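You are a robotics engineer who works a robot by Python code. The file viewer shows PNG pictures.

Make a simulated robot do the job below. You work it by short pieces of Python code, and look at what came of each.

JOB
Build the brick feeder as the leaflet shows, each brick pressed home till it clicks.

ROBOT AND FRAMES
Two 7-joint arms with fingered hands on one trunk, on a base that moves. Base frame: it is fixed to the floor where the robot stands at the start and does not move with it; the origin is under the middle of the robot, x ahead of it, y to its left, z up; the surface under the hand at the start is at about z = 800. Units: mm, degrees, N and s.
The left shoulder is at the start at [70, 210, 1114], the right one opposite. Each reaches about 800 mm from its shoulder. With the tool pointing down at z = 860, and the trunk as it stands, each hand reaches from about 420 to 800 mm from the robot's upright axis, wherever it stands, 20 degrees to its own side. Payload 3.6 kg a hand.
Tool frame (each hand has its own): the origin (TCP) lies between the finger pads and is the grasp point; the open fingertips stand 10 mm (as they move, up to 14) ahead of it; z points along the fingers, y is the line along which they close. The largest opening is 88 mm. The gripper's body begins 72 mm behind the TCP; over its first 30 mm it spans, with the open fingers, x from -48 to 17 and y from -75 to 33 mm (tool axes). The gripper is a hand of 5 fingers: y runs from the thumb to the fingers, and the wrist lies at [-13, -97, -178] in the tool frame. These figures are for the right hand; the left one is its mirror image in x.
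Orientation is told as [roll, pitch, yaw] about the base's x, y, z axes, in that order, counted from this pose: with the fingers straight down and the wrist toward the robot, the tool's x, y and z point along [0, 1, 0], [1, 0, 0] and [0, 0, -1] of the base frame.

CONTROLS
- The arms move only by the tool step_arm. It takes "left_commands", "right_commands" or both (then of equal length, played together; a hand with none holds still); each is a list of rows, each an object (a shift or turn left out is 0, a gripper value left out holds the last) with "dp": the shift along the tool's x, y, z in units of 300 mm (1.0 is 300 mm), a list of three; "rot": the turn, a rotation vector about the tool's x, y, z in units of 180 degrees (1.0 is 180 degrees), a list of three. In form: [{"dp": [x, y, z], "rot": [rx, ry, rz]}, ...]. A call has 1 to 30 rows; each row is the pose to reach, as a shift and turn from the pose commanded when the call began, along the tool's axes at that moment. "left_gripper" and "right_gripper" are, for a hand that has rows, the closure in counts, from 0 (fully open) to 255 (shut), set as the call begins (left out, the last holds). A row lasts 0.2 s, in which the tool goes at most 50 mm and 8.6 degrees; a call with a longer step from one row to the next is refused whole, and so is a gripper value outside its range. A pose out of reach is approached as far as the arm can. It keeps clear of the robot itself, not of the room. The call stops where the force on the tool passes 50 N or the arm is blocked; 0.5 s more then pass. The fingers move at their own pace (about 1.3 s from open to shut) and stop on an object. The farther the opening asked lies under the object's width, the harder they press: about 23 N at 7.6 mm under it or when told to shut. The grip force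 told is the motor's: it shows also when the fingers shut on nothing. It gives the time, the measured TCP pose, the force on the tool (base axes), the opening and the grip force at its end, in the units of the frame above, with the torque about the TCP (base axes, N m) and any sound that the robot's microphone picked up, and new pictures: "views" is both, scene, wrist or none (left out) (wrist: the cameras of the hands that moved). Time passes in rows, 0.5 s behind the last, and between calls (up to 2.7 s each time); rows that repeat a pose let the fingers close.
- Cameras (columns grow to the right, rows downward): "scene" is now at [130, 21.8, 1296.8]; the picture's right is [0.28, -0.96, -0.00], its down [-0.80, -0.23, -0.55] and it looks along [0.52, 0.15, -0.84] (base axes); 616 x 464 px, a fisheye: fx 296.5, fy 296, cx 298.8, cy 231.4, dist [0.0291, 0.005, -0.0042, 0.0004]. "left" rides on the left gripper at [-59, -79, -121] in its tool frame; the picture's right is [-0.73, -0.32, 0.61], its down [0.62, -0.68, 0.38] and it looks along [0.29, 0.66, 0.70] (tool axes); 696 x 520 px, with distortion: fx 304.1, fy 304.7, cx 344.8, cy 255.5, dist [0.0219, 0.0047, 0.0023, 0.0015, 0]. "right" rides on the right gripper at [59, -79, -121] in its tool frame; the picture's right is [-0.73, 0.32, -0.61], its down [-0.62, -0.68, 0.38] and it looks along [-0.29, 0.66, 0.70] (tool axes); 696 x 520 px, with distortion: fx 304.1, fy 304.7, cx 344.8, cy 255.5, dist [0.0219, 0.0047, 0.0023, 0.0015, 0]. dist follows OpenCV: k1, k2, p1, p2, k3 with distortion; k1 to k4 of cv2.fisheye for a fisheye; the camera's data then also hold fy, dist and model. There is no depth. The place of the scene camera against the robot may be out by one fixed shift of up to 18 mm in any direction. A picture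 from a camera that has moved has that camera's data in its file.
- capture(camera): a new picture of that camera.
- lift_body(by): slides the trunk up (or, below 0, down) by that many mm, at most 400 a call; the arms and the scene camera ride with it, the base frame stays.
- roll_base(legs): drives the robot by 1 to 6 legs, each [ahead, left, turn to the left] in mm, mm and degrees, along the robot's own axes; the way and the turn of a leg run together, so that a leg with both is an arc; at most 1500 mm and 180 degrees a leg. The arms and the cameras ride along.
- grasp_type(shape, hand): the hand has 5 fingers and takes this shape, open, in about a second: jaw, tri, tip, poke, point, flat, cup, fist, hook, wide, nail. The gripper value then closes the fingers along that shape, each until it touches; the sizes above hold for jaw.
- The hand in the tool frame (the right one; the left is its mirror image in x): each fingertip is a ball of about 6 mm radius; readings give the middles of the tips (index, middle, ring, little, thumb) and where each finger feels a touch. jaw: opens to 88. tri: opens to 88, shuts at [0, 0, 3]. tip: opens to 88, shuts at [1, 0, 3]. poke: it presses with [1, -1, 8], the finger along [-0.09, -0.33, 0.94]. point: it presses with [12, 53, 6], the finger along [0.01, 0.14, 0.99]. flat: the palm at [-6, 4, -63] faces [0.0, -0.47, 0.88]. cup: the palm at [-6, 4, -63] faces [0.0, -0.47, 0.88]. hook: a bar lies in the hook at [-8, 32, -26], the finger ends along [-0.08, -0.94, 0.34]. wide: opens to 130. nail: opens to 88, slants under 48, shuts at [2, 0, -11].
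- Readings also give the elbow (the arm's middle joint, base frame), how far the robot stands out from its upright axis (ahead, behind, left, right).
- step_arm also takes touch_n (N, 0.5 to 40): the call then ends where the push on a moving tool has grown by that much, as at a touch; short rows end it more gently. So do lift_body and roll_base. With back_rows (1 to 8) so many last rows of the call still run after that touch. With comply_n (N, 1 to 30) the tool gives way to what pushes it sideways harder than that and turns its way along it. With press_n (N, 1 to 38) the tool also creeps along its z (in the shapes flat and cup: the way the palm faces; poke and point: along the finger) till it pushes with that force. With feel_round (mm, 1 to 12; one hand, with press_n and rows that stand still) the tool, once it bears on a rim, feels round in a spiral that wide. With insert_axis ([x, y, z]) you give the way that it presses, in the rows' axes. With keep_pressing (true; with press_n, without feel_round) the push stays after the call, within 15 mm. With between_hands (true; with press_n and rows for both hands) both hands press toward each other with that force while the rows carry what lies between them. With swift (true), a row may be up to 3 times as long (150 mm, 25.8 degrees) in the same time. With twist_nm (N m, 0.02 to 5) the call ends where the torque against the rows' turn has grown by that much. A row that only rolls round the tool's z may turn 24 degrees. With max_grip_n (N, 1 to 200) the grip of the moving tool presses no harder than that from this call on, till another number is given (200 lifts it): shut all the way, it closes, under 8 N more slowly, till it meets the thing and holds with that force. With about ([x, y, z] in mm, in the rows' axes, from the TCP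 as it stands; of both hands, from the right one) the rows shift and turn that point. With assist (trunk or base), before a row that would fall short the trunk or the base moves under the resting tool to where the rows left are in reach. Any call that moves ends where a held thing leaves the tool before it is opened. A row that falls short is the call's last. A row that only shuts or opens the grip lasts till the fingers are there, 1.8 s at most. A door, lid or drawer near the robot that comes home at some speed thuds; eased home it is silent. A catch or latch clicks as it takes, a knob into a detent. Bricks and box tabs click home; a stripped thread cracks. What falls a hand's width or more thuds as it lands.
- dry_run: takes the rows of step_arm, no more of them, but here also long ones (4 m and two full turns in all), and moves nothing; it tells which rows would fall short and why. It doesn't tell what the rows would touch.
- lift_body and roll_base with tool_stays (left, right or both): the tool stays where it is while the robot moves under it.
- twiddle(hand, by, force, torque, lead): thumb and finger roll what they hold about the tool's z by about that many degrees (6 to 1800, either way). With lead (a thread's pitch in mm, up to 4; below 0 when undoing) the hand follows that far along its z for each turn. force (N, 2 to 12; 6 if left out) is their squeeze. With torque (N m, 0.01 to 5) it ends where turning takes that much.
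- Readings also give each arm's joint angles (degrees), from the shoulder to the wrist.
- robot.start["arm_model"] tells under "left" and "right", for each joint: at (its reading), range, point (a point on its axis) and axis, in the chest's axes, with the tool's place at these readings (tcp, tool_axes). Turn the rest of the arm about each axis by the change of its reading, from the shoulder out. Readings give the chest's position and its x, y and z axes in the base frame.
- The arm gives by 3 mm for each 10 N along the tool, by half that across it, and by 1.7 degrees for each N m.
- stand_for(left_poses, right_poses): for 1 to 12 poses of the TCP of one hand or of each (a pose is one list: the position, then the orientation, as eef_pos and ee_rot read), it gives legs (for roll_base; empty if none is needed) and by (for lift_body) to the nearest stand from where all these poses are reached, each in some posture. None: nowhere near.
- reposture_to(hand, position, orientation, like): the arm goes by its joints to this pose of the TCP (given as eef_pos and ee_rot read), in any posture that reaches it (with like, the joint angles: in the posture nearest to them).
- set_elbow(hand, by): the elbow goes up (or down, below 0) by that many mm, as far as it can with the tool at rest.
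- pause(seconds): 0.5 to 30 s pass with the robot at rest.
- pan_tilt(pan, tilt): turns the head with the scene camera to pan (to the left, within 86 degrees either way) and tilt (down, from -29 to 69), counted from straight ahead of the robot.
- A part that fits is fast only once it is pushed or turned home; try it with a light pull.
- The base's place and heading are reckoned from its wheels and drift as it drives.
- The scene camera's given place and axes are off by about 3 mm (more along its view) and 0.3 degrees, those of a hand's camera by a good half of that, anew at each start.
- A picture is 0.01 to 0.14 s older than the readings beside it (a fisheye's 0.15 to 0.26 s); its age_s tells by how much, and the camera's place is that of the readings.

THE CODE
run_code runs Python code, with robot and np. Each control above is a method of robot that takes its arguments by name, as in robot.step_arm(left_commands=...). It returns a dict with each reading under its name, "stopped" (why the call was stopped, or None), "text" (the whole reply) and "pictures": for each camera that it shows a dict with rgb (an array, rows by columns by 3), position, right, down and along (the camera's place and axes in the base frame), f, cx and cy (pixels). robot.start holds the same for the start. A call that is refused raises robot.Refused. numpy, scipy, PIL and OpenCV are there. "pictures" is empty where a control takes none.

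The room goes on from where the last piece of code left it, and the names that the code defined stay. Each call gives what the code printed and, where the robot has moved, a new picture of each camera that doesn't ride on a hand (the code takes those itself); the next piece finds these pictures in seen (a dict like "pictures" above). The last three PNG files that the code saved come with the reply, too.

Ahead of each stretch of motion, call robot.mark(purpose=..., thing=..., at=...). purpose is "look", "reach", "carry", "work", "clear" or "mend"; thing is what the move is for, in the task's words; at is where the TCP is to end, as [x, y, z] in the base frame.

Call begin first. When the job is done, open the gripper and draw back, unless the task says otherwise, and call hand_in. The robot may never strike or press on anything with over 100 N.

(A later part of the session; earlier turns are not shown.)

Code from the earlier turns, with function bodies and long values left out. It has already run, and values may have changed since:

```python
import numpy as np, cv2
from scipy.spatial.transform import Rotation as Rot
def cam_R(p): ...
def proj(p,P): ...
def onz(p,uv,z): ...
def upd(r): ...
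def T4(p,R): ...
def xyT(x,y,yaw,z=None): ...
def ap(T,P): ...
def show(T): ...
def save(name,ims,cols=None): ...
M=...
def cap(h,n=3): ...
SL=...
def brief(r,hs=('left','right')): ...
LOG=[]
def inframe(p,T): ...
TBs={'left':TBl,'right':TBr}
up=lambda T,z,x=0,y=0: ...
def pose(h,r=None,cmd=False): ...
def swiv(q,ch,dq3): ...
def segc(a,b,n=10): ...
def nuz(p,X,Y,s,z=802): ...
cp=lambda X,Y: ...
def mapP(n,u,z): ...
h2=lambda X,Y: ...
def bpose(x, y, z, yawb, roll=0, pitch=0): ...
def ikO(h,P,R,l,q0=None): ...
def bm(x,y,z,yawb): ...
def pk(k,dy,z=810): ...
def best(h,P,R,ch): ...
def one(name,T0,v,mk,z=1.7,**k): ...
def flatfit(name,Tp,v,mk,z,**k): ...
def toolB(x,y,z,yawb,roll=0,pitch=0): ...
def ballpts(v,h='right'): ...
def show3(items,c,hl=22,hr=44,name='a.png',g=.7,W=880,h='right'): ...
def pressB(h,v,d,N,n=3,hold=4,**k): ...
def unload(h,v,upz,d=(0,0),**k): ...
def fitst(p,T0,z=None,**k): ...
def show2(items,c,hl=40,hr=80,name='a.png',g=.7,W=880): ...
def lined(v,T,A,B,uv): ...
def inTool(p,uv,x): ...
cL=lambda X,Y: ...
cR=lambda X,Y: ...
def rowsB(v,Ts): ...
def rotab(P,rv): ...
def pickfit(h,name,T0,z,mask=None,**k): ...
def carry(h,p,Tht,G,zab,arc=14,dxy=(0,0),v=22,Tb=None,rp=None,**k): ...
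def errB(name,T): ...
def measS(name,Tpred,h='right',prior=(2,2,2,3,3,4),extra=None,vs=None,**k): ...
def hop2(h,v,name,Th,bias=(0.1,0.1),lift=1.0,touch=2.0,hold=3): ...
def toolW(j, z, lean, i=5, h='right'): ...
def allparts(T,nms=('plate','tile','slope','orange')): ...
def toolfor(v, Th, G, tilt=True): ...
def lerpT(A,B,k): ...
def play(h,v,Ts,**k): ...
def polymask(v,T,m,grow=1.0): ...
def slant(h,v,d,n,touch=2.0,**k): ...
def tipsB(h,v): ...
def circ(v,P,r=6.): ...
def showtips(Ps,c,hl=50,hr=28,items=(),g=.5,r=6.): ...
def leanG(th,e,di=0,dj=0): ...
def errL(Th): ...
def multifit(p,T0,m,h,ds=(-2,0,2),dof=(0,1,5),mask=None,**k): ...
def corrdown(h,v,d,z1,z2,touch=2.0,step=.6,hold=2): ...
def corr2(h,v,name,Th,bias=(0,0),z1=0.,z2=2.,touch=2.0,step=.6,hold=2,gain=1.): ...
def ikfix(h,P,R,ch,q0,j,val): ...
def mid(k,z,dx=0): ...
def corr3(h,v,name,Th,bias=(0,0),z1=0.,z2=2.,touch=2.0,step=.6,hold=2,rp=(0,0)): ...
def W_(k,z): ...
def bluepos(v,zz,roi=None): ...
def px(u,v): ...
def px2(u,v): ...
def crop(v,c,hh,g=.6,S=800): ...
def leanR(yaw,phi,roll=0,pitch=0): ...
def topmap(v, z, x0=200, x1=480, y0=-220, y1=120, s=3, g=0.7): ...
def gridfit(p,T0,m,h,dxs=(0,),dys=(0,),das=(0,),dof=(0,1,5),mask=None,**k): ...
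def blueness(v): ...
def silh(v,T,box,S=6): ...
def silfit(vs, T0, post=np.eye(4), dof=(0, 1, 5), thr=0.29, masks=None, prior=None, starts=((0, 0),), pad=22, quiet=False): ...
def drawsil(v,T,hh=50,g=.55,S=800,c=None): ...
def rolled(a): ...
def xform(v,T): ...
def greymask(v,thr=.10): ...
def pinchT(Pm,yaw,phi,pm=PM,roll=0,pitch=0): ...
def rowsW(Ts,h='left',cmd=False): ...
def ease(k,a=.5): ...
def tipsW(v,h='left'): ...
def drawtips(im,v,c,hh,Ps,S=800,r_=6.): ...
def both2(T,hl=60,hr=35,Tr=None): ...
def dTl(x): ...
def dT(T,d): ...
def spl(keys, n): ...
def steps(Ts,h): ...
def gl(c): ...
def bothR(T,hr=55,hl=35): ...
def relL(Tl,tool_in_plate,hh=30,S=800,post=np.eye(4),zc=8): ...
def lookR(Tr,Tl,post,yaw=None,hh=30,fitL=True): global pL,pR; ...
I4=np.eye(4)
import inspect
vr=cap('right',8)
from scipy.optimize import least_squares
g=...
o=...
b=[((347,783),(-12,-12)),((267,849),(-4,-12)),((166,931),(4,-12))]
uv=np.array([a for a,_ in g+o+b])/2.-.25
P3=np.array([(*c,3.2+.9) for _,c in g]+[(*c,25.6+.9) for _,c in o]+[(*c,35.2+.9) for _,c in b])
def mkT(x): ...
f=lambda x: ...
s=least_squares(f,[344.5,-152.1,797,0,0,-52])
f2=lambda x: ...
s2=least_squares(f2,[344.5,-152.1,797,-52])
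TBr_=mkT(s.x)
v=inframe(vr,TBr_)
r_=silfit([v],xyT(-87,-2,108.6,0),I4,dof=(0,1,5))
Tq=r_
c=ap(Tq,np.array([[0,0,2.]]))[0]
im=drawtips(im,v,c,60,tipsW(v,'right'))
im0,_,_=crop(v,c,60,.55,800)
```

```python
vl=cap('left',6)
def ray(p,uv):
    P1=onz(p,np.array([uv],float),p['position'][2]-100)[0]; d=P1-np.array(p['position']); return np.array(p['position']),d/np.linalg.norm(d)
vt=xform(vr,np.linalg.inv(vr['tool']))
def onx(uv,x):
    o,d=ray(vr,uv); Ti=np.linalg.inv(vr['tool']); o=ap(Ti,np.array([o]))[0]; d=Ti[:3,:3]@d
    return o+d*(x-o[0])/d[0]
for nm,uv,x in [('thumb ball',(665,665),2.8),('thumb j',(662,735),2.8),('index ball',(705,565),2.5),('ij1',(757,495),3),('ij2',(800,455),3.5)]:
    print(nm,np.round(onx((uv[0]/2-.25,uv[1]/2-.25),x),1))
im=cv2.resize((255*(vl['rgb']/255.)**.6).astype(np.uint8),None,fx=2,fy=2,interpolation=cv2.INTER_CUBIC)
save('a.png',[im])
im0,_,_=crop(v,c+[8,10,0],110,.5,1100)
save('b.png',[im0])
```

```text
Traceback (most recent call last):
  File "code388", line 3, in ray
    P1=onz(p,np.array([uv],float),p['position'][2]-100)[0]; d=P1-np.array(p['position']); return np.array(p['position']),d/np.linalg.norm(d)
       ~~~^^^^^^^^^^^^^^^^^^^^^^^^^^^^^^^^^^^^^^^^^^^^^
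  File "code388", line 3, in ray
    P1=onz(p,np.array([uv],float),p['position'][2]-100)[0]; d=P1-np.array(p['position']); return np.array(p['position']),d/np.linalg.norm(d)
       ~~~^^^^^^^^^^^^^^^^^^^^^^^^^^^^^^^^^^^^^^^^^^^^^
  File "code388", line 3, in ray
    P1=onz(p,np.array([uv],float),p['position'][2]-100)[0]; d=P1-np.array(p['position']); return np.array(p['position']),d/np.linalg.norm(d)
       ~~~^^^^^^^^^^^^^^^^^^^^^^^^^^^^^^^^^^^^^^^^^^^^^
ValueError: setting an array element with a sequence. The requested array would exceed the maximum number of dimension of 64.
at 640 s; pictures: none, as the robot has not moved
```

```python
import dis,gc
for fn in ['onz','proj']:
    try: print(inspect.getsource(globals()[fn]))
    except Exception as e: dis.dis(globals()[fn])
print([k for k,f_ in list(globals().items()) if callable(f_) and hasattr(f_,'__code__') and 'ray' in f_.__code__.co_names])
print([ (o.__code__.co_filename) for o in gc.get_objects() if callable(o) and getattr(o,'__name__','')=='ray' and hasattr(o,'__code__')])
import linecache
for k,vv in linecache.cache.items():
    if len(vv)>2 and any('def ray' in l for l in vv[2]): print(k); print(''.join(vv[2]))
```

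```text
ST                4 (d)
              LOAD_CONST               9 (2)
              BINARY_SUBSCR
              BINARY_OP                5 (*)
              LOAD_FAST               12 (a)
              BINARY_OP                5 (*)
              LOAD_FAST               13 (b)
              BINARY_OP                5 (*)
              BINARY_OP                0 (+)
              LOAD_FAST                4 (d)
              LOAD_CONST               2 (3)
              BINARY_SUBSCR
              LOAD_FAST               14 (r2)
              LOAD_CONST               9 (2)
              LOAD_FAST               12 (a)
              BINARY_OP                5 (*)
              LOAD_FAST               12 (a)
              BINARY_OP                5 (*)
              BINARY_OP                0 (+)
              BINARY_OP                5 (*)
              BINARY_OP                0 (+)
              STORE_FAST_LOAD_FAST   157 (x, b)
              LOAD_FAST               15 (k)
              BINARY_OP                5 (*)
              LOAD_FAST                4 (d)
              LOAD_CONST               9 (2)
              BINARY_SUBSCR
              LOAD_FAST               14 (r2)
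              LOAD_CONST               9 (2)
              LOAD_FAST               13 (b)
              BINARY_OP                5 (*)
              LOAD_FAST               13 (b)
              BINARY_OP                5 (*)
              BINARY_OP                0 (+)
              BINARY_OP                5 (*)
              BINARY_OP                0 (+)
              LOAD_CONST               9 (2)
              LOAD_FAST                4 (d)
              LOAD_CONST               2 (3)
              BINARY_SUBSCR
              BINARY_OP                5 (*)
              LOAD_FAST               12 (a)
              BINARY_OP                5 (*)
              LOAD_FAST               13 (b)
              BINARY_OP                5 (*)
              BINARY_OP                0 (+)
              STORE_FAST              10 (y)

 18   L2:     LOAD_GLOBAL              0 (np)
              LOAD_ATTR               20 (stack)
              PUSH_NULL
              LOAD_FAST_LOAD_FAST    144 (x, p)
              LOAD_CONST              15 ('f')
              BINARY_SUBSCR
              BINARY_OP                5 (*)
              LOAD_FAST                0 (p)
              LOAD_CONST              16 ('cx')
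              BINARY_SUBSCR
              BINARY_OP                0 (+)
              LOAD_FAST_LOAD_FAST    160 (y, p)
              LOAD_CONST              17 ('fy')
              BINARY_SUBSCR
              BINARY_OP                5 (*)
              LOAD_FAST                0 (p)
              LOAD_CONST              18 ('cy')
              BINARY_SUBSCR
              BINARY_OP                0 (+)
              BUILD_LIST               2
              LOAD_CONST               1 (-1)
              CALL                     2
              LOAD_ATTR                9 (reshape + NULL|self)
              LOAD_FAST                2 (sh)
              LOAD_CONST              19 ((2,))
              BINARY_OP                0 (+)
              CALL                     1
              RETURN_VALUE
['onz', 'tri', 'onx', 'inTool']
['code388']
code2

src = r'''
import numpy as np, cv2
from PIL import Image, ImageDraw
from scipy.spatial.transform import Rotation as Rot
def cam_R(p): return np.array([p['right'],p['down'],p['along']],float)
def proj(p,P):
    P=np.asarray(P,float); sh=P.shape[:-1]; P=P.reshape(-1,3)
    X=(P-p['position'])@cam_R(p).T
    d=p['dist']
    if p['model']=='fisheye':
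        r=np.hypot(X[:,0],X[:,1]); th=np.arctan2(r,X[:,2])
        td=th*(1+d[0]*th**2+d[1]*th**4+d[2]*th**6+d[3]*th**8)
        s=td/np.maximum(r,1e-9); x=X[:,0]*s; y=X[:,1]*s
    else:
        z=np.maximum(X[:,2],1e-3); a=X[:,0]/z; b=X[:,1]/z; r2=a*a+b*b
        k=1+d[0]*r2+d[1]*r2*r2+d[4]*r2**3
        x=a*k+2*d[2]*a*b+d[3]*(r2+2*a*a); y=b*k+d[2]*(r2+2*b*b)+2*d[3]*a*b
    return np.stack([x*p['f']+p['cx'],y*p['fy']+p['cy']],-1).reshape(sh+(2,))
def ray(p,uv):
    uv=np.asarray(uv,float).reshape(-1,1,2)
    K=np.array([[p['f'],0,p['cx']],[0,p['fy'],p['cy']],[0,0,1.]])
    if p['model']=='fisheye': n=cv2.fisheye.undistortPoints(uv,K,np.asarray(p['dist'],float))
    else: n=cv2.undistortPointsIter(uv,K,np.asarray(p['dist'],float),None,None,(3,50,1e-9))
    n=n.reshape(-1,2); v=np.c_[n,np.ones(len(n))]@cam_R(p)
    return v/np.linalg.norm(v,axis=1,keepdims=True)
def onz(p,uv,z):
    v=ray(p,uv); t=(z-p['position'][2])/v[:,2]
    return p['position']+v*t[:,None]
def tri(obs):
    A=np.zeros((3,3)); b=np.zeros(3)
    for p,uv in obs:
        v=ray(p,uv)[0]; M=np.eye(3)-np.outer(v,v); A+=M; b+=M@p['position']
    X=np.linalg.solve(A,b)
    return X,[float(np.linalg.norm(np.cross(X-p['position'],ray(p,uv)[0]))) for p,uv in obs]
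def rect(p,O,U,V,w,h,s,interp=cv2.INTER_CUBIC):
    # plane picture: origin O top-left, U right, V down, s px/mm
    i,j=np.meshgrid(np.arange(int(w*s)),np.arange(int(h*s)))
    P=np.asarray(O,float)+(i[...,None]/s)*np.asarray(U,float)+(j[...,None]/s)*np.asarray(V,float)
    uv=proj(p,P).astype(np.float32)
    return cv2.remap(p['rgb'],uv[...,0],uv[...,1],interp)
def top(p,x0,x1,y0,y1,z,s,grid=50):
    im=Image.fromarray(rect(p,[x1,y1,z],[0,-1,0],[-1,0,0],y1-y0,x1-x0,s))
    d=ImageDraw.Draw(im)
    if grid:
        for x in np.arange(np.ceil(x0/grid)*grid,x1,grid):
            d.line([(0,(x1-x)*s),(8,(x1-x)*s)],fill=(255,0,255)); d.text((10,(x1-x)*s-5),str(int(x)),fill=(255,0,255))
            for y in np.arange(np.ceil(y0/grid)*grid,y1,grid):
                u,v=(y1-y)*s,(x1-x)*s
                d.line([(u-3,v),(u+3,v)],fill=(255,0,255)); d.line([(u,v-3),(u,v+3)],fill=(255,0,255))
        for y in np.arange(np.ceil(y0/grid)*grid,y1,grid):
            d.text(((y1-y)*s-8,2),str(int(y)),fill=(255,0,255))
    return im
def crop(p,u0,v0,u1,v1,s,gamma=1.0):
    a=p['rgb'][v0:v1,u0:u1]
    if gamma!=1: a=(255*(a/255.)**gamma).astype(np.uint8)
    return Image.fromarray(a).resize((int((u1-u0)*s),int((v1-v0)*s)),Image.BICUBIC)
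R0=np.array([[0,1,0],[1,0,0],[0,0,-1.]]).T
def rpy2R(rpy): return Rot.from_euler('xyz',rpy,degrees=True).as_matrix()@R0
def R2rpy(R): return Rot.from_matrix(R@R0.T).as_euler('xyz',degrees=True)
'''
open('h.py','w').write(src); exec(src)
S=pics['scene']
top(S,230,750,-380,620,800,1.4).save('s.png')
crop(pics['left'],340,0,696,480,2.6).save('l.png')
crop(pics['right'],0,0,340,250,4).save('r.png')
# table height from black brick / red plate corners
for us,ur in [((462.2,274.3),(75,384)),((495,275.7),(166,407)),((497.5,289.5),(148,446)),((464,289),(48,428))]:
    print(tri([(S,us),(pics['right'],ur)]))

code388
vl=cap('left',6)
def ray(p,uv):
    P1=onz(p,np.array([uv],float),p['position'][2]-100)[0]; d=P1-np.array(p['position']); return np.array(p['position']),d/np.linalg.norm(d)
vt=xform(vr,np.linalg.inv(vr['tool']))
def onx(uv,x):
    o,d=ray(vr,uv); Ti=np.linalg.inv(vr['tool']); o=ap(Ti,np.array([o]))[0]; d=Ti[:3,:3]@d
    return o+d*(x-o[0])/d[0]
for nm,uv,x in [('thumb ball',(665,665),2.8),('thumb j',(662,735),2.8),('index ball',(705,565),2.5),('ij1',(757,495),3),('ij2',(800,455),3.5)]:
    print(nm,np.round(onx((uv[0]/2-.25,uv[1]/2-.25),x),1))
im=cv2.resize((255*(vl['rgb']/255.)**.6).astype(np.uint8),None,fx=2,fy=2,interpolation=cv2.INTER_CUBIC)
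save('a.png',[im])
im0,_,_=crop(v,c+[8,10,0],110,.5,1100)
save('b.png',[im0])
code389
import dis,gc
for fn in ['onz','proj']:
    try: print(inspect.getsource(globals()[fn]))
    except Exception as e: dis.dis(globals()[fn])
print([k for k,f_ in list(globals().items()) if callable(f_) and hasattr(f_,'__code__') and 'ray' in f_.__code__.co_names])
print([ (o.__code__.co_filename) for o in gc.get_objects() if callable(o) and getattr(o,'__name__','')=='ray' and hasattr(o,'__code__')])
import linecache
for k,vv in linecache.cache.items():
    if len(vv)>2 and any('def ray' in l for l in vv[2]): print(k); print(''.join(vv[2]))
at 640 s; pictures: none, as the robot has not moved
```

```python
def ray(p,uv):
    uv=np.asarray(uv,float).reshape(-1,1,2)
    K=np.array([[p['f'],0,p['cx']],[0,p['fy'],p['cy']],[0,0,1.]])
    if p['model']=='fisheye': n=cv2.fisheye.undistortPoints(uv,K,np.asarray(p['dist'],float))
    else: n=cv2.undistortPointsIter(uv,K,np.asarray(p['dist'],float),None,None,(3,50,1e-9))
    n=n.reshape(-1,2); v=np.c_[n,np.ones(len(n))]@cam_R(p)
    return v/np.linalg.norm(v,axis=1,keepdims=True)
vt=xform(vr,np.linalg.inv(vr['tool']))
def onx_(uv,x):
    d=ray(vt,uv)[0]; o=vt['position']; return o+d*(x-o[0])/d[0]
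for nm,uv,x in [('thumb ball',(665,665),2.8),('thumb j',(662,735),2.8),('index ball',(705,565),2.5),('ij1',(757,495),3),('ij2',(800,455),3.5)]:
    print(nm,np.round(onx_((uv[0]/2-.25,uv[1]/2-.25),x),1))
im=cv2.resize((255*(vl['rgb']/255.)**.6).astype(np.uint8),None,fx=2,fy=2,interpolation=cv2.INTER_CUBIC)
save('a.png',[im])
im0,_,_=crop(v,c+[8,10,0],110,.5,1100)
save('b.png',[im0])
```

```text
thumb ball [  2.8 -15.1 -10.1]
thumb j [  2.8 -33.2 -20.1]
index ball [ 2.5 15.6 -9. ]
ij1 [  3.   34.  -22.3]
ij2 [  3.5  40.1 -36.4]
at 640 s; pictures: a.png, b.png
```

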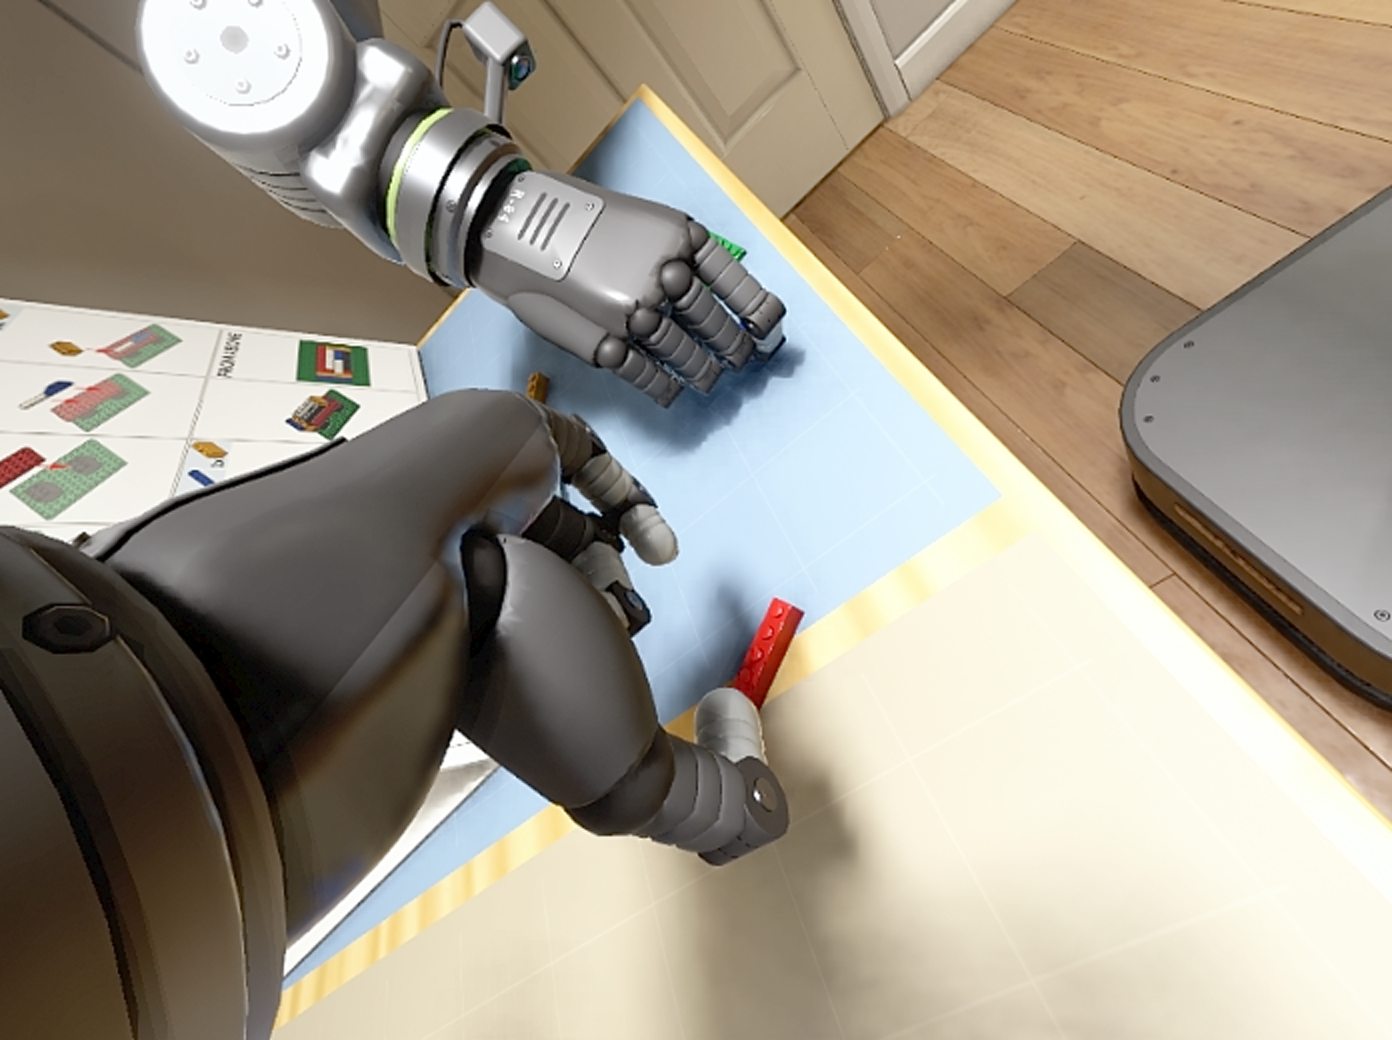

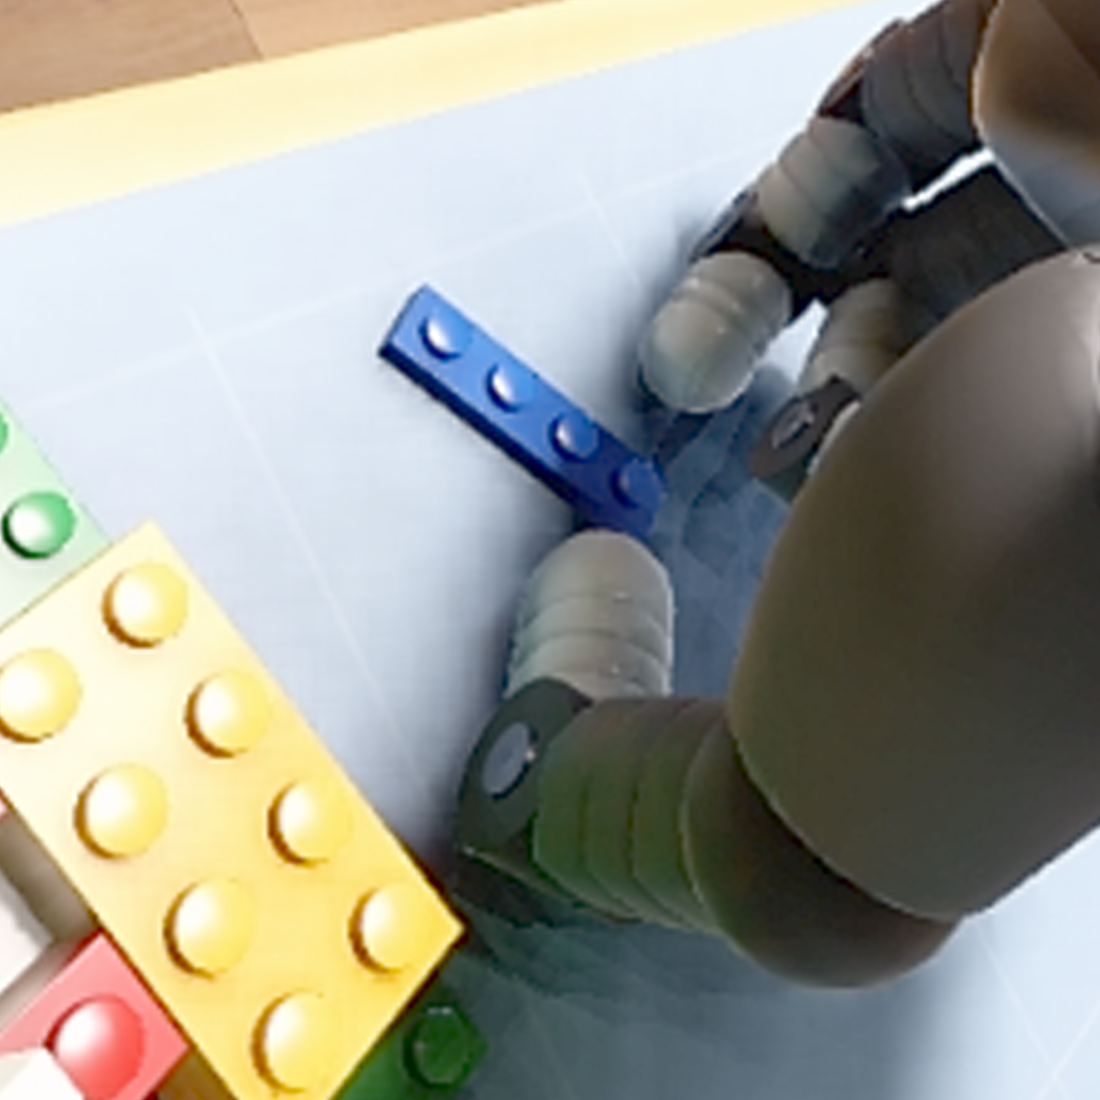

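```python
import re
def gv(t,k):
    m=re.search(r'^'+k+r'[^:]*: (.*)$',t,re.M); return m.group(1) if m else None
print(LOG[-1][:1500])
for t in LOG:
    for h in ('left','right'):
        sh=gv(t,h+'_shape')
        if sh and 'nail' in sh:
            gf=gv(t,h+'_grasp_force')
            try: gf_=float(gf.split()[0])
            except: continue
            if gf_>1.5:
                tp=gv(t,h+'_fingertips'); 
                print(gv(t,'time'),h,gv(t,h+'_eef_pos'),'gap',gv(t,h+'_finger_gap'),'gf',gf,'touch',gv(t,h+'_touch'),'|',tp[:22],tp[-22:])
```

```text
time: 639.5
left_eef_pos: [260.3, 82.5, 862.4]
left_ee_rot: [0.0, -0.1, -62.0]
left_wrist_force: [0.1, -0.9, -0.2]
left_moment: [0.0, -0.03, 0.03]
left_finger_gap: 39.1
left_grasp_force: 0.1
left_shape: nail
left_fingertips: [[-1.2, 25.9, -10.6], [7.0, -2.8, -40.0], [21.1, -6.2, -47.0], [30.9, -6.4, -52.2], [-1.0, -25.5, -10.4]]
left_joint angles: [51.5, 46.3, -77.4, 91.1, 94.8, -50.2, -57.6]
left_elbow: [-44.8, 240.7, 1131.5]
right_eef_pos: [299.5, -70.8, 796.4]
right_ee_rot: [0.0, -2.7, 147.1]
right_wrist_force: [-1.0, 0.0, -0.1]
right_moment: [0.0, 0.03, -0.03]
right_finger_gap: 17.5
right_grasp_force: 0.1
right_shape: nail
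right_fingertips: [[2.5, 15.1, -9.7], [-6.5, -3.3, -40.4], [-20.9, -5.9, -46.8], [-30.4, -7.1, -52.0], [2.8, -15.5, -10.8]]
right_touch: [-, -, -, -, [2.4, -15.7, -4.8]]
right_joint angles: [61.7, 20.3, -102.5, 67.4, 118.6, -52.7, -93.5]
right_elbow: [327.5, -358.5, 1122.6]
right joints allow a turn about the tool's z of: [40.0, -80.0]
trunk travel left (down, up): [-806.0, 134.0]
robot x, y, heading: [-96.2, -243.1, 25.9]
stands out: [553.0, 267.0, 485.0, 363.0]
chest position: [-93.7, -239.0, 1271.2]
chest axes: [[0.9006, 0.4347, -0.0031], [-0.4347, 0.9006, -0.0006], [0.0025, 0.0018, 1.0]]
head pan, tilt: [-28.1, 52.0]
stops so far: 1
stopped in row 8 (right hand): the force on the tool changed by as much as was asked; the commanded pose now lies on the row's line, as far along as the tool got
77.9 right [417.9, -263.5, 795.9] gap 26.9 gf 5.1 touch [[-0.7, 14.6, -7.5], -, -, -, [0.6, -16.2, -6.3]] | [[2.4, 18.5, -11.8], [ , [1.4, -21.0, -10.4]]
79.4 right [419.7, -264.3, 825.6] gap 25.7 gf 5.0 touch [[-1.4, 15.1, -4.4], -, -, -, [-1.9, -17.6, -4.5]] | [[1.4, 18.5, -9.9], [- , [1.4, -21.0, -10.4]]
84.6 right [448.4, -216.0, 849.8] gap 25.7 gf 5.5 touch [[-2.2, 15.1, -4.7], -, -, -, [-2.3, -17.3, -5.2]] | [[1.4, 18.5, -9.9], [- , [1.4, -21.0, -10.4]]
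86.0 right [448.3, -215.9, 849.9] gap 25.7 gf 5.0 touch [[-1.4, 14.4, -4.7], -, -, -, [-2.3, -17.3, -5.3]] | [[1.4, 18.5, -9.9], [- , [1.4, -21.0, -10.4]]
88.3 right [448.4, -216.0, 849.8] gap 25.6 gf 4.7 touch [[-2.5, 15.2, -6.3], -, -, -, [-1.2, -16.4, -3.9]] | [[0.7, 17.7, -10.1], [ , [1.7, -21.0, -10.9]]
91.3 right [446.5, -217.7, 850.0] gap 25.7 gf 5.0 touch [[-1.9, 15.1, -5.0], -, -, -, [-1.6, -17.2, -5.1]] | [[2.4, 19.2, -10.4], [ , [0.9, -20.1, -10.9]]
92.1 right [446.5, -217.6, 850.0] gap 25.7 gf 5.2 touch [[-2.2, 15.4, -5.0], -, -, -, [-1.7, -17.6, -4.2]] | [[2.4, 19.2, -10.4], [ , [0.9, -20.1, -10.9]]
94.5 right [446.5, -217.7, 850.0] gap 25.7 gf 5.6 touch [[-2.0, 14.4, -4.5], -, -, -, [-2.0, -16.9, -4.9]] | [[2.4, 19.2, -10.4], [ , [0.9, -20.1, -10.9]]
96.3 right [446.4, -217.7, 850.2] gap 25.7 gf 5.2 touch [[-1.6, 15.0, -5.1], -, -, -, [-1.4, -17.4, -5.7]] | [[2.4, 19.2, -10.4], [ , [0.9, -20.1, -10.9]]
98.5 right [446.5, -217.7, 850.1] gap 25.7 gf 5.2 touch [[-2.3, 15.3, -5.1], -, -, -, [-1.8, -17.2, -6.0]] | [[2.4, 19.2, -10.4], [ , [0.9, -20.1, -10.9]]
99.6 right [446.5, -217.7, 850.0] gap 25.7 gf 4.6 touch [[-1.1, 15.3, -5.1], -, -, -, [-2.2, -17.0, -5.1]] | [[2.4, 19.2, -10.4], [ , [0.9, -20.1, -10.9]]
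102.1 right [446.2, -218.3, 849.7] gap 25.7 gf 4.8 touch [[-1.8, 14.7, -4.7], -, -, -, [-1.4, -17.2, -5.2]] | [[2.4, 19.2, -10.4], [ , [0.9, -20.1, -10.9]]
104.3 right [447.7, -218.3, 847.9] gap 26.0 gf 4.5 touch [[-1.7, 15.2, -4.5], -, -, -, [-4.2, -16.3, -4.6]] | [[2.4, 19.2, -10.4], [  [-0.3, -20.4, -10.7]]
109.9 right [369.4, -138.5, 815.4] gap 26.0 gf 4.9 touch [[-1.9, 15.0, -6.6], -, -, -, [-1.9, -17.1, -5.0]] | [[2.4, 19.2, -10.4], [ , [0.1, -20.3, -11.2]]
112.8 right [370.8, -137.7, 810.3] gap 26.0 gf 4.9 touch [[-2.8, 15.2, -6.5], -, -, -, [-1.8, -17.3, -4.8]] | [[2.4, 19.2, -10.4], [ , [1.5, -21.5, -11.5]]
116.0 right [370.8, -137.2, 811.2] gap 25.9 gf 5.5 touch [[-2.4, 14.4, -5.8], -, -, -, [-0.7, -17.0, -5.1]] | [[2.4, 19.2, -10.4], [ , [1.5, -21.5, -11.5]]
172.2 right [545.1, 237.4, 795.5] gap 4.1 gf 5.0 touch [[1.5, 1.6, -6.1], -, -, -, [-0.5, -5.7, -6.0]] | [[2.3, 6.1, -10.7], [- , [2.3, -11.4, -12.4]]
173.1 right [542.4, 236.9, 808.6] gap 3.4 gf 3.4 touch [[-0.3, 1.6, -5.6], -, -, -, [-0.9, -6.0, -5.8]] | [[3.0, 6.1, -9.6], [-7 , [2.3, -11.4, -12.4]]
174.7 right [582.6, 251.1, 810.1] gap 3.3 gf 3.0 touch [[0.4, 1.5, -6.1], -, -, -, [-0.8, -6.2, -5.4]] | [[3.0, 6.1, -9.6], [-7 , [2.2, -10.0, -12.3]]
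176.1 right [649.6, 252.1, 822.4] gap 1.4 gf 3.3 touch [[0.0, 1.3, -5.3], -, -, -, [-1.2, -5.7, -4.7]] | [[3.0, 6.1, -9.6], [-6 ], [3.5, -9.4, -10.7]]
177.8 right [649.9, 253.1, 910.9] gap 1.4 gf 2.8 touch [[-0.5, 1.9, -5.1], -, -, -, [-1.0, -6.7, -5.0]] | [[2.7, 4.9, -9.9], [-7 ], [2.4, -9.7, -11.2]]
179.8 right [653.3, 202.1, 1121.5] gap 0.0 gf 5.0 touch None | [[3.9, 2.3, -10.8], [- ], [3.0, -7.4, -13.1]]
297.7 right [341.2, -31.0, 797.4] gap 24.6 gf 5.0 touch [[-0.9, 10.7, -5.0], -, -, -, [-2.5, -20.9, -5.3]] | [[2.5, 14.6, -9.6], [- , [1.9, -25.3, -11.3]]
298.6 right [342.3, -33.2, 805.5] gap 24.1 gf 5.3 touch [[-0.5, 11.2, -5.4], -, -, -, [-2.4, -20.5, -4.0]] | [[2.5, 14.6, -9.6], [- , [1.9, -25.3, -11.3]]
301.5 right [341.0, -142.3, 829.8] gap 11.7 gf 5.1 touch [-, -, -, -, [-0.7, -14.7, -6.1]] | [[3.3, 4.4, -11.7], [- , [1.0, -17.9, -11.8]]
302.7 right [341.7, -150.7, 818.4] gap 0.0 gf 4.8 touch [-, -, -, -, [0.8, -7.0, -7.9]] | [[3.7, -1.6, -11.7], [ , [2.5, -11.0, -11.8]]
303.5 right [345.8, -153.1, 819.5] gap 0.0 gf 4.8 touch None | [[4.1, -0.8, -12.3], [ ], [1.8, -9.7, -12.6]]
305.1 right [345.9, -151.8, 818.2] gap 0.0 gf 5.2 touch [-, -, -, -, [0.9, -29.1, -10.1]] | [[4.1, -0.8, -12.3], [ ], [1.8, -9.7, -12.6]]
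305.8 right [345.9, -154.5, 819.2] gap 0.0 gf 5.4 touch None | [[4.1, -0.8, -12.3], [ ], [1.8, -9.7, -12.6]]
311.1 right [342.9, -152.1, 816.4] gap 26.1 gf 5.3 touch [[-1.2, 15.9, -5.2], -, -, -, [3.0, -15.1, -4.6]] | [[1.2, 20.3, -10.0], [ , [2.3, -19.5, -11.0]]
312.2 right [342.9, -151.7, 816.0] gap 26.0 gf 5.2 touch [[-1.6, 15.8, -5.8], -, -, -, [3.4, -14.3, -5.1]] | [[2.0, 18.8, -10.2], [ , [2.3, -19.5, -11.0]]
508.8 left [316.8, 13.6, 795.7] gap 26.5 gf 4.9 touch [[0.3, 15.0, -6.0], -, -, -, [-0.6, -16.5, -5.7]] | [[-1.4, 19.9, -10.0],   [-0.8, -21.6, -10.8]]
509.7 left [316.9, 12.3, 811.3] gap 25.4 gf 4.6 touch [[1.7, 14.5, -4.9], -, -, -, [1.7, -16.0, -5.1]] | [[-2.5, 18.1, -9.8], [  [-0.8, -21.6, -10.8]]
536.1 left [292.1, -48.2, 795.8] gap 28.7 gf 3.2 touch [[-1.8, 16.2, -8.4], -, -, -, [-1.8, -18.8, -8.8]] | [[-0.6, 20.1, -10.6],   [-1.7, -21.8, -11.7]]
539.1 left [285.6, -18.6, 796.7] gap 28.3 gf 3.6 touch [[-1.4, 16.4, -8.5], -, -, -, [-1.6, -15.5, -8.4]] | [[0.0, 20.0, -12.6], [  [-1.8, -19.8, -12.2]]
561.0 left [276.7, -18.9, 796.7] gap 26.6 gf 2.1 touch [[0.1, 14.4, -8.3], -, -, -, [0.2, -17.6, -9.4]] | [[-2.3, 18.6, -10.0],   [-1.0, -22.7, -11.2]]
563.3 left [288.3, -7.3, 804.8] gap 25.8 gf 2.2 touch [[2.3, 14.1, -5.9], -, -, -, [2.4, -18.7, -4.8]] | [[-2.1, 17.6, -10.5],   [-0.9, -22.3, -12.9]]
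572.6 left [280.7, -8.4, 801.8] gap 25.8 gf 1.6 touch None | [[-2.5, 17.6, -11.1],   [-1.1, -17.3, -10.6]]
578.9 left [276.2, -15.2, 797.2] gap 27.5 gf 1.6 touch [[-0.7, 15.2, -9.3], -, -, -, [0.3, -16.5, -9.2]] | [[-0.6, 19.5, -10.5],   [-0.9, -21.9, -11.4]]
581.6 left [284.7, -5.6, 806.6] gap 24.7 gf 1.7 touch [[-4.8, 15.6, -9.7], -, -, -, [-4.6, -16.0, -10.7]] | [[-2.3, 17.6, -11.0],   [-0.3, -19.1, -11.7]]
623.5 right [291.6, 3.7, 796.2] gap 25.9 gf 3.9 touch [[-1.1, 15.0, -5.7], -, -, -, [-1.1, -17.1, -6.1]] | [[1.1, 18.0, -10.1], [ , [0.7, -20.9, -11.5]]
626.2 right [296.9, -51.1, 798.9] gap 18.9 gf 1.8 touch None | [[1.9, 15.5, -9.5], [- , [2.5, -16.1, -11.4]]
632.2 right [291.1, -45.3, 796.4] gap 25.4 gf 5.2 touch [[-1.1, 13.9, -6.1], -, -, -, [0.1, -16.5, -6.2]] | [[2.5, 17.6, -10.3], [ , [0.8, -21.9, -10.9]]
633.6 right [299.8, -91.8, 797.9] gap 15.5 gf 4.8 touch None | [[2.3, 11.9, -10.9], [ , [2.6, -15.1, -10.8]]
at 640 s; pictures: none, as the robot has not moved
```

```python
def rz(a): return Rot.from_euler('z',a,degrees=True).as_matrix()
Tc=v['tool']; Rg=rz(1.6)@Tc[:3,:3]
pmN=np.array([-0.5,-1.5,-10.3]); Pg=ap(Tq,np.array([[0,0,7.3]]))[0]
Tg=T4(Pg-Rg@pmN,Rg); print(show(Tc),show(Tg))
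Ts=[up(lerpT(Tc,Tg,.15),1.6),up(lerpT(Tc,Tg,.6),2.2),up(Tg,2.0),up(Tg,1.2)]
for T in Ts: print(show(T))
robot.mark(purpose='reach',thing='blue 1x4 plate',at=[float(x) for x in ap(TBr_,Tg[None,:3,3])[0]])
play('right',v,Ts)
vr=cap('right',6)
# generic stud fit of the build
v2=inframe(vr,TBr_); print(show(v2['tool']))
save('a.png',[cv2.resize((255*(vr['rgb']/255.)**.8).astype(np.uint8),None,fx=2,fy=2,interpolation=cv2.INTER_CUBIC)])
```

```text
[-93.45  12.36  -2.78 177.48   0.68 -71.19] [-90.51  -1.84  -2.93 177.48   0.68 -69.59]
[-93.01  10.23  -1.21 177.48   0.68 -70.95]
[-91.68   3.84  -0.67 177.48   0.68 -70.23]
[-90.51  -1.84  -0.93 177.48   0.68 -69.59]
[-90.51  -1.84  -1.73 177.48   0.68 -69.59]
t=640.7 stopped=None
 right pos [289.0, -81.6, 796.8] rot [0.0, -2.7, 148.6] F [0.9, -0.7, 0.4] M [0.01, 0.01, 0.0] gap 17.4 grip 0.2 q [62, 22, -103, 71, 117, -52, -93]
   tips [[2.5, 15.1, -9.7], [-6.5, -3.3, -40.4], [2.8, -15.5, -10.8]]
  > stops so far: 1
[-91.17  -2.53  -0.79 177.52   0.55 -69.76]
at 641 s; pictures: scene, a.png
```

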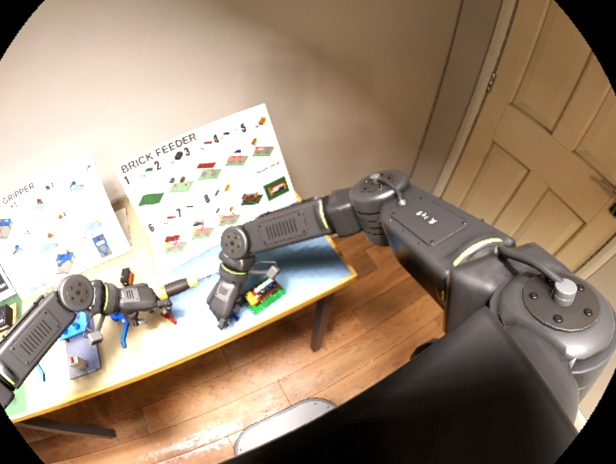

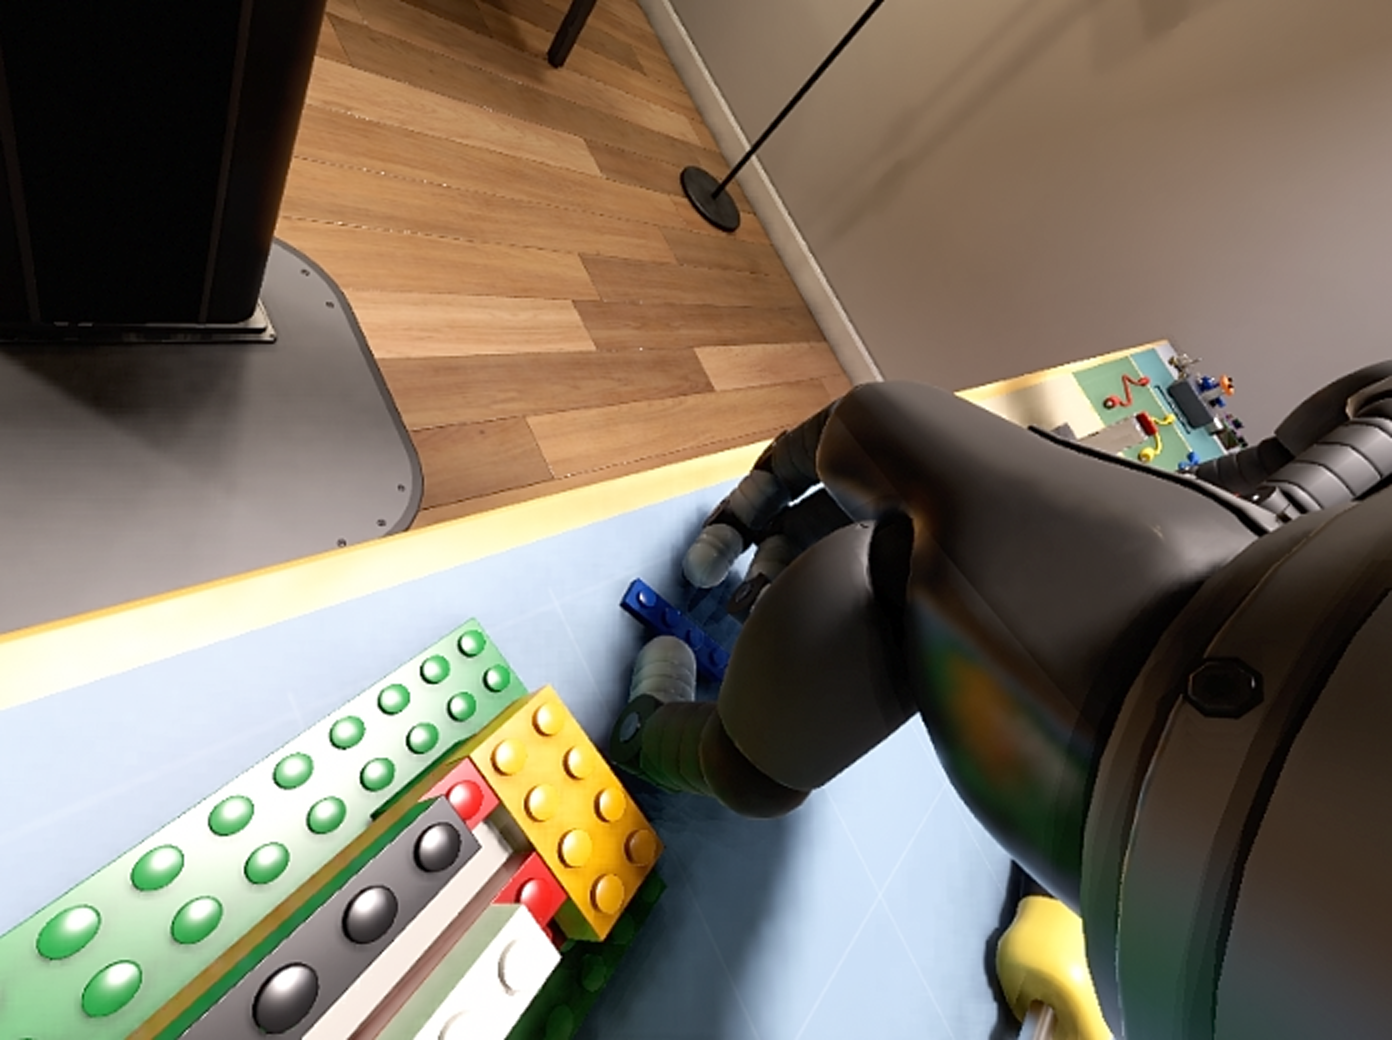

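```python
def studfit(p,obs,T0,sc=2.,flat=False):
    uv=np.array([a for a,_ in obs])/sc-(sc-1)/(2*sc); P3=np.array([(c[0],c[1],c[2]+.9) for _,c in obs],float)
    x0=np.r_[T0[:3,3],0,0,show(T0)[5]]
    f=lambda x:np.r_[(proj(p,ap(mkT(x),P3))-uv).ravel(),(x[3]+.4)*(20 if flat else 1.5),x[4]*(20 if flat else 1.5)]
    s=least_squares(f,x0); print('studfit',np.round(s.x,2),round(float(np.sqrt(np.mean(s.fun**2))),2)); return mkT(s.x)
G_,O_,W_=3.2,25.6,35.2
obs=[((472,642),(-44,-28,G_)),((435,668),(-36,-28,G_)),((393,698),(-28,-28,G_)),((347,732),(-20,-28,G_)),((293,770),(-12,-28,G_)),((231,815),(-4,-28,G_)),((157,867),(4,-28,G_)),((68,930),(12,-28,G_)),
((497,678),(-44,-20,G_)),((461,706),(-36,-20,G_)),((423,738),(-28,-20,G_)),((378,774),(-20,-20,G_)),((326,814),(-12,-20,G_)),((267,862),(-4,-20,G_)),((196,919),(4,-20,G_)),((111,987),(12,-20,G_)),
((548,718),(-36,-12,O_)),((579,761),(-36,-4,O_)),((610,804),(-36,4,O_)),((642,847),(-36,12,O_)),((508,757),(-28,-12,O_)),((541,802),(-28,-4,O_)),((574,848),(-28,4,O_)),((608,894),(-28,12,O_)),((465,800),(-20,-12,O_)),((536,897),(-20,4,O_)),
((438,846),(-12,-12,W_)),((370,913),(-4,-12,W_)),((286,998),(4,-12,W_))]
TBr_=studfit(vr,obs,TBr_); v=inframe(vr,TBr_); print('tool',show(v['tool']))
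print(np.round(ap(np.linalg.inv(Tq),tipsW(v,'right')),1))
c=ap(Tq,np.array([[0,0,2.]]))[0]
im=drawtips(drawsil(v,Tq,hh=50),v,c,50,tipsW(v,'right')); im0,_,_=crop(v,c,50,.5,800); save('a.png',[im,im0])
Thand=np.linalg.inv(v['tool'])@Tq; print('plate in tool',show(Thand))
```

```text
studfit [ 343.23 -153.74  799.14   -0.48   -0.14  -51.82] 0.34
tool [-90.85  -1.8   -2.58 177.34   0.53 -69.62]
[[ -2.8  16.9   7.8]
 [ -3.1 -13.7   7.5]]
plate in tool [ -0.25  -2.14  -2.68 177.34  -0.53 179.99]
at 641 s; pictures: a.png
```

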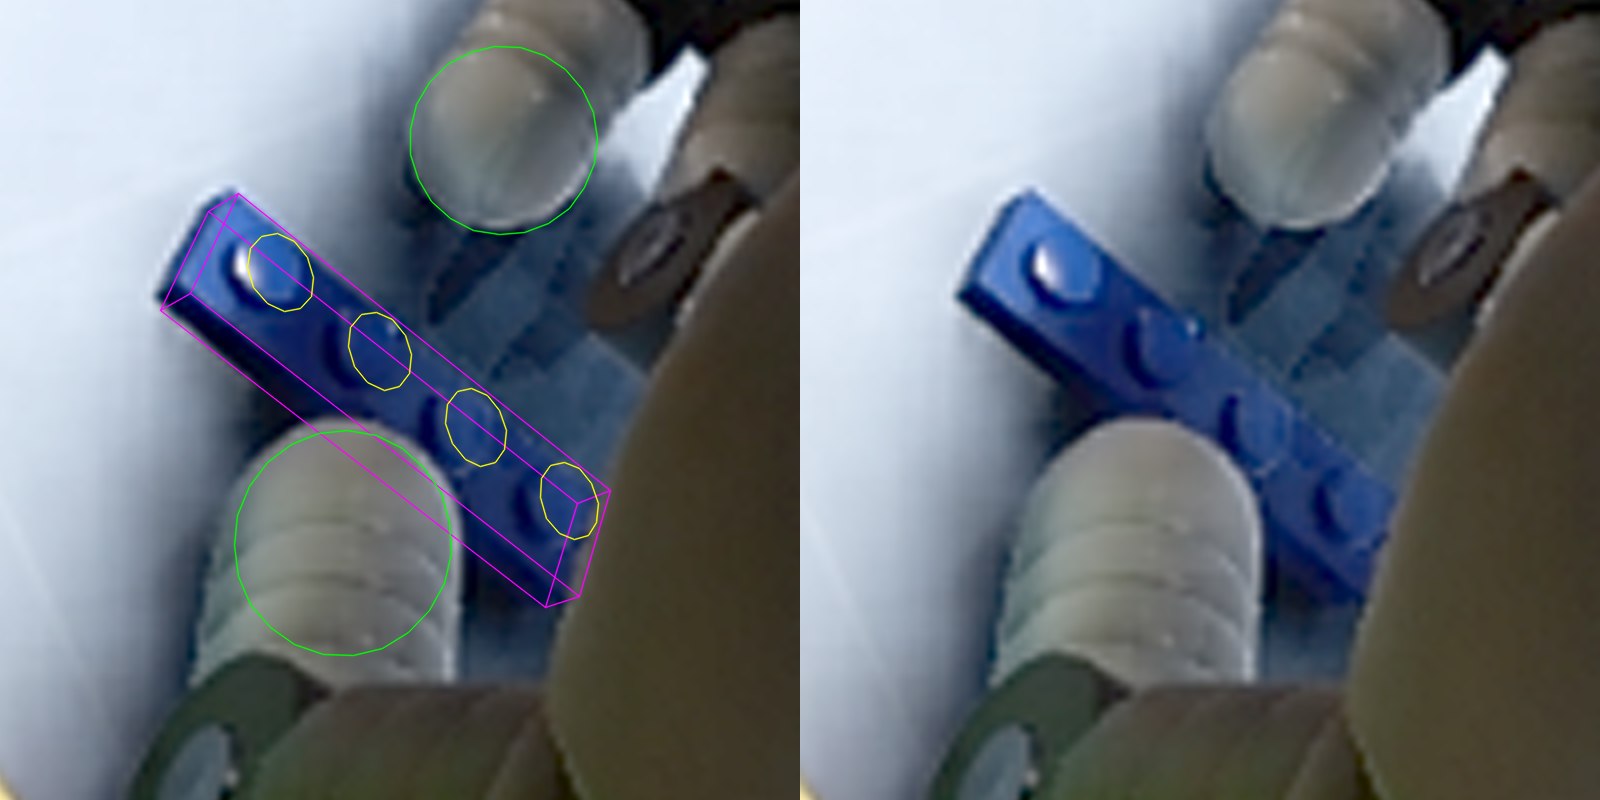

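```python
def rx(a): return T4([0,0,0],Rot.from_euler('x',a,degrees=True).as_matrix())
def ry(a): return T4([0,0,0],Rot.from_euler('y',a,degrees=True).as_matrix())
def plan(Th,vv):
    P0=vv['tool']@Th; x0,y0,z0=P0[:3,3]; Ts=[]
    for (f_,z,g_) in [(0,3,0),(0,9,0),(.03,17,.05),(.15,24.5,.2),(.36,30,.42),(.6,32.5,.66),(.82,32.3,.87),(.96,30.6,1),(1,29.2,1),(1,29.2,1)]:
        G=xyT(x0+(-35.8-x0)*f_,y0*(1-f_),0,z)@ry(-4*g_)@xyT(0,0,110.4-20.4*g_,0)
        Ts.append(G@np.linalg.inv(Th))
    return Ts
Ts=plan(Thand,v); print(show(Ts[-1]), np.round(ap(Ts[-1],np.array([[2.5,6.1,-10.7],[2.5,-11.4,-11.4],[2.5,-29,-21]])),1))
d=robot.dry_run(right_commands=rowsB(v,Ts)); print(d['text'][:400])
if 'short' not in d['text'].replace('no row would fall short','').replace('none falls short',''):
    print('ok')
```

```text
[ -37.88   -0.22   26.47 -178.66    0.53  -89.99] [[-44.2  -2.8  37. ]
 [-26.7  -2.8  38.1]
 [ -9.4  -2.9  48.1]]
every row is in reach
right fingertips at the last pose, as now bent (base frame): [[313.0, -111.0, 836.0], [331.0, -119.0, 866.0], [343.0, -113.0, 873.0], [352.0, -107.0, 878.0], [332.0, -136.0, 838.0]]
ok
at 641 s; pictures: scene
```

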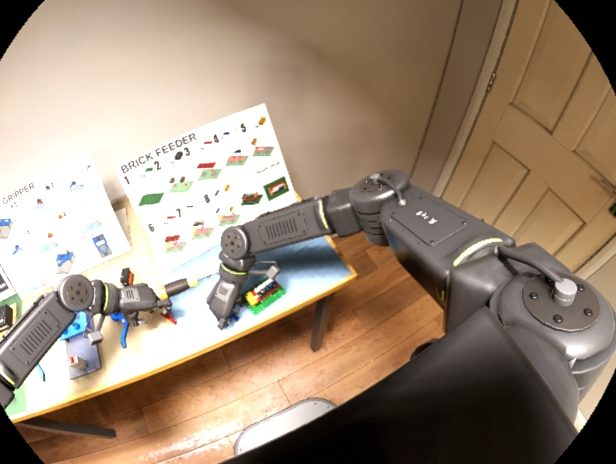

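```python
Tmap=T4(*pose('right'))@np.linalg.inv(v['tool'])
z3=[{'dp':[0,0,0]}]
r=upd(robot.step_arm(right_commands=z3*3,press_n=3)); brief(r,('right',))
r=upd(robot.step_arm(right_commands=z3*3,press_n=3,right_gripper=255,max_grip_n=5)); brief(r,('right',))
tp=np.array(r['right_fingertips'])[[0,4]]; dist=tp[0,1]-tp[1,1]; print('dist',dist)
if 14<dist<20.5:
    Th=Thand.copy(); Th[1,3]=tp[:,1].mean()+.35; Th[2,3]=tp[:,2].mean()+7.9
    robot.mark(purpose='carry',thing='blue 1x4 plate',at=[float(x) for x in (Tmap@plan(Th,v)[-1])[:3,3]])
    Ts=[Tmap@T for T in plan(Th,v)]
    r=upd(robot.step_arm(right_commands=rowsW(Ts,'right',cmd=True))); brief(r,('right',))
vr=cap('right',2)
save('a.png',[cv2.resize((255*(vr['rgb']/255.)**.7).astype(np.uint8),None,fx=2,fy=2,interpolation=cv2.INTER_CUBIC)])
```

```text
t=641.4 stopped=None
 right pos [291.2, -81.4, 795.7] rot [0.1, -2.6, 148.6] F [0.0, 0.6, 3.3] M [-0.01, -0.07, -0.01] gap 17.8 grip 0.1 q [62, 22, -103, 71, 117, -52, -93]
   tips [[2.5, 15.1, -9.7], [-6.5, -3.3, -40.4], [1.4, -16.1, -12.0]]
  > right_mean force: [0.37, -0.16, 0.87]
  > right_touch: [-, -, -, -, [1.3, -15.6, -5.3]]
  > stops so far: 1
t=642.9 stopped=None
 right pos [289.0, -81.2, 795.2] rot [0.1, -2.6, 148.5] F [1.1, 0.4, 2.5] M [0.0, -0.01, -0.01] gap 4.9 grip 5.0 q [61, 22, -103, 71, 117, -52, -93]
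   tips [[3.0, 6.1, -11.6], [-7.8, -3.2, -42.7], [2.0, -9.8, -12.5]]
  > right_mean force: [0.1, 0.35, 3.25]
  > right_touch: [[2.7, 2.0, -7.4], -, -, -, [-0.2, -5.6, -7.7]]
  > stops so far: 1
dist 15.9
t=645.2 stopped=None
 right pos [324.8, -122.7, 825.4] rot [-0.3, 1.4, 128.7] F [-0.2, -0.4, 2.9] M [-0.05, -0.03, 0.0] gap 3.7 grip 5.3 q [68, 35, -108, 87, 110, -39, -69]
   tips [[3.0, 6.1, -11.6], [-7.6, -1.8, -46.7], [2.0, -9.8, -12.5]]
  > right_touch: [[0.1, 1.9, -5.6], -, -, -, [-1.4, -10.8, -7.3]]
  > stops so far: 1
at 645 s; pictures: scene, a.png
```

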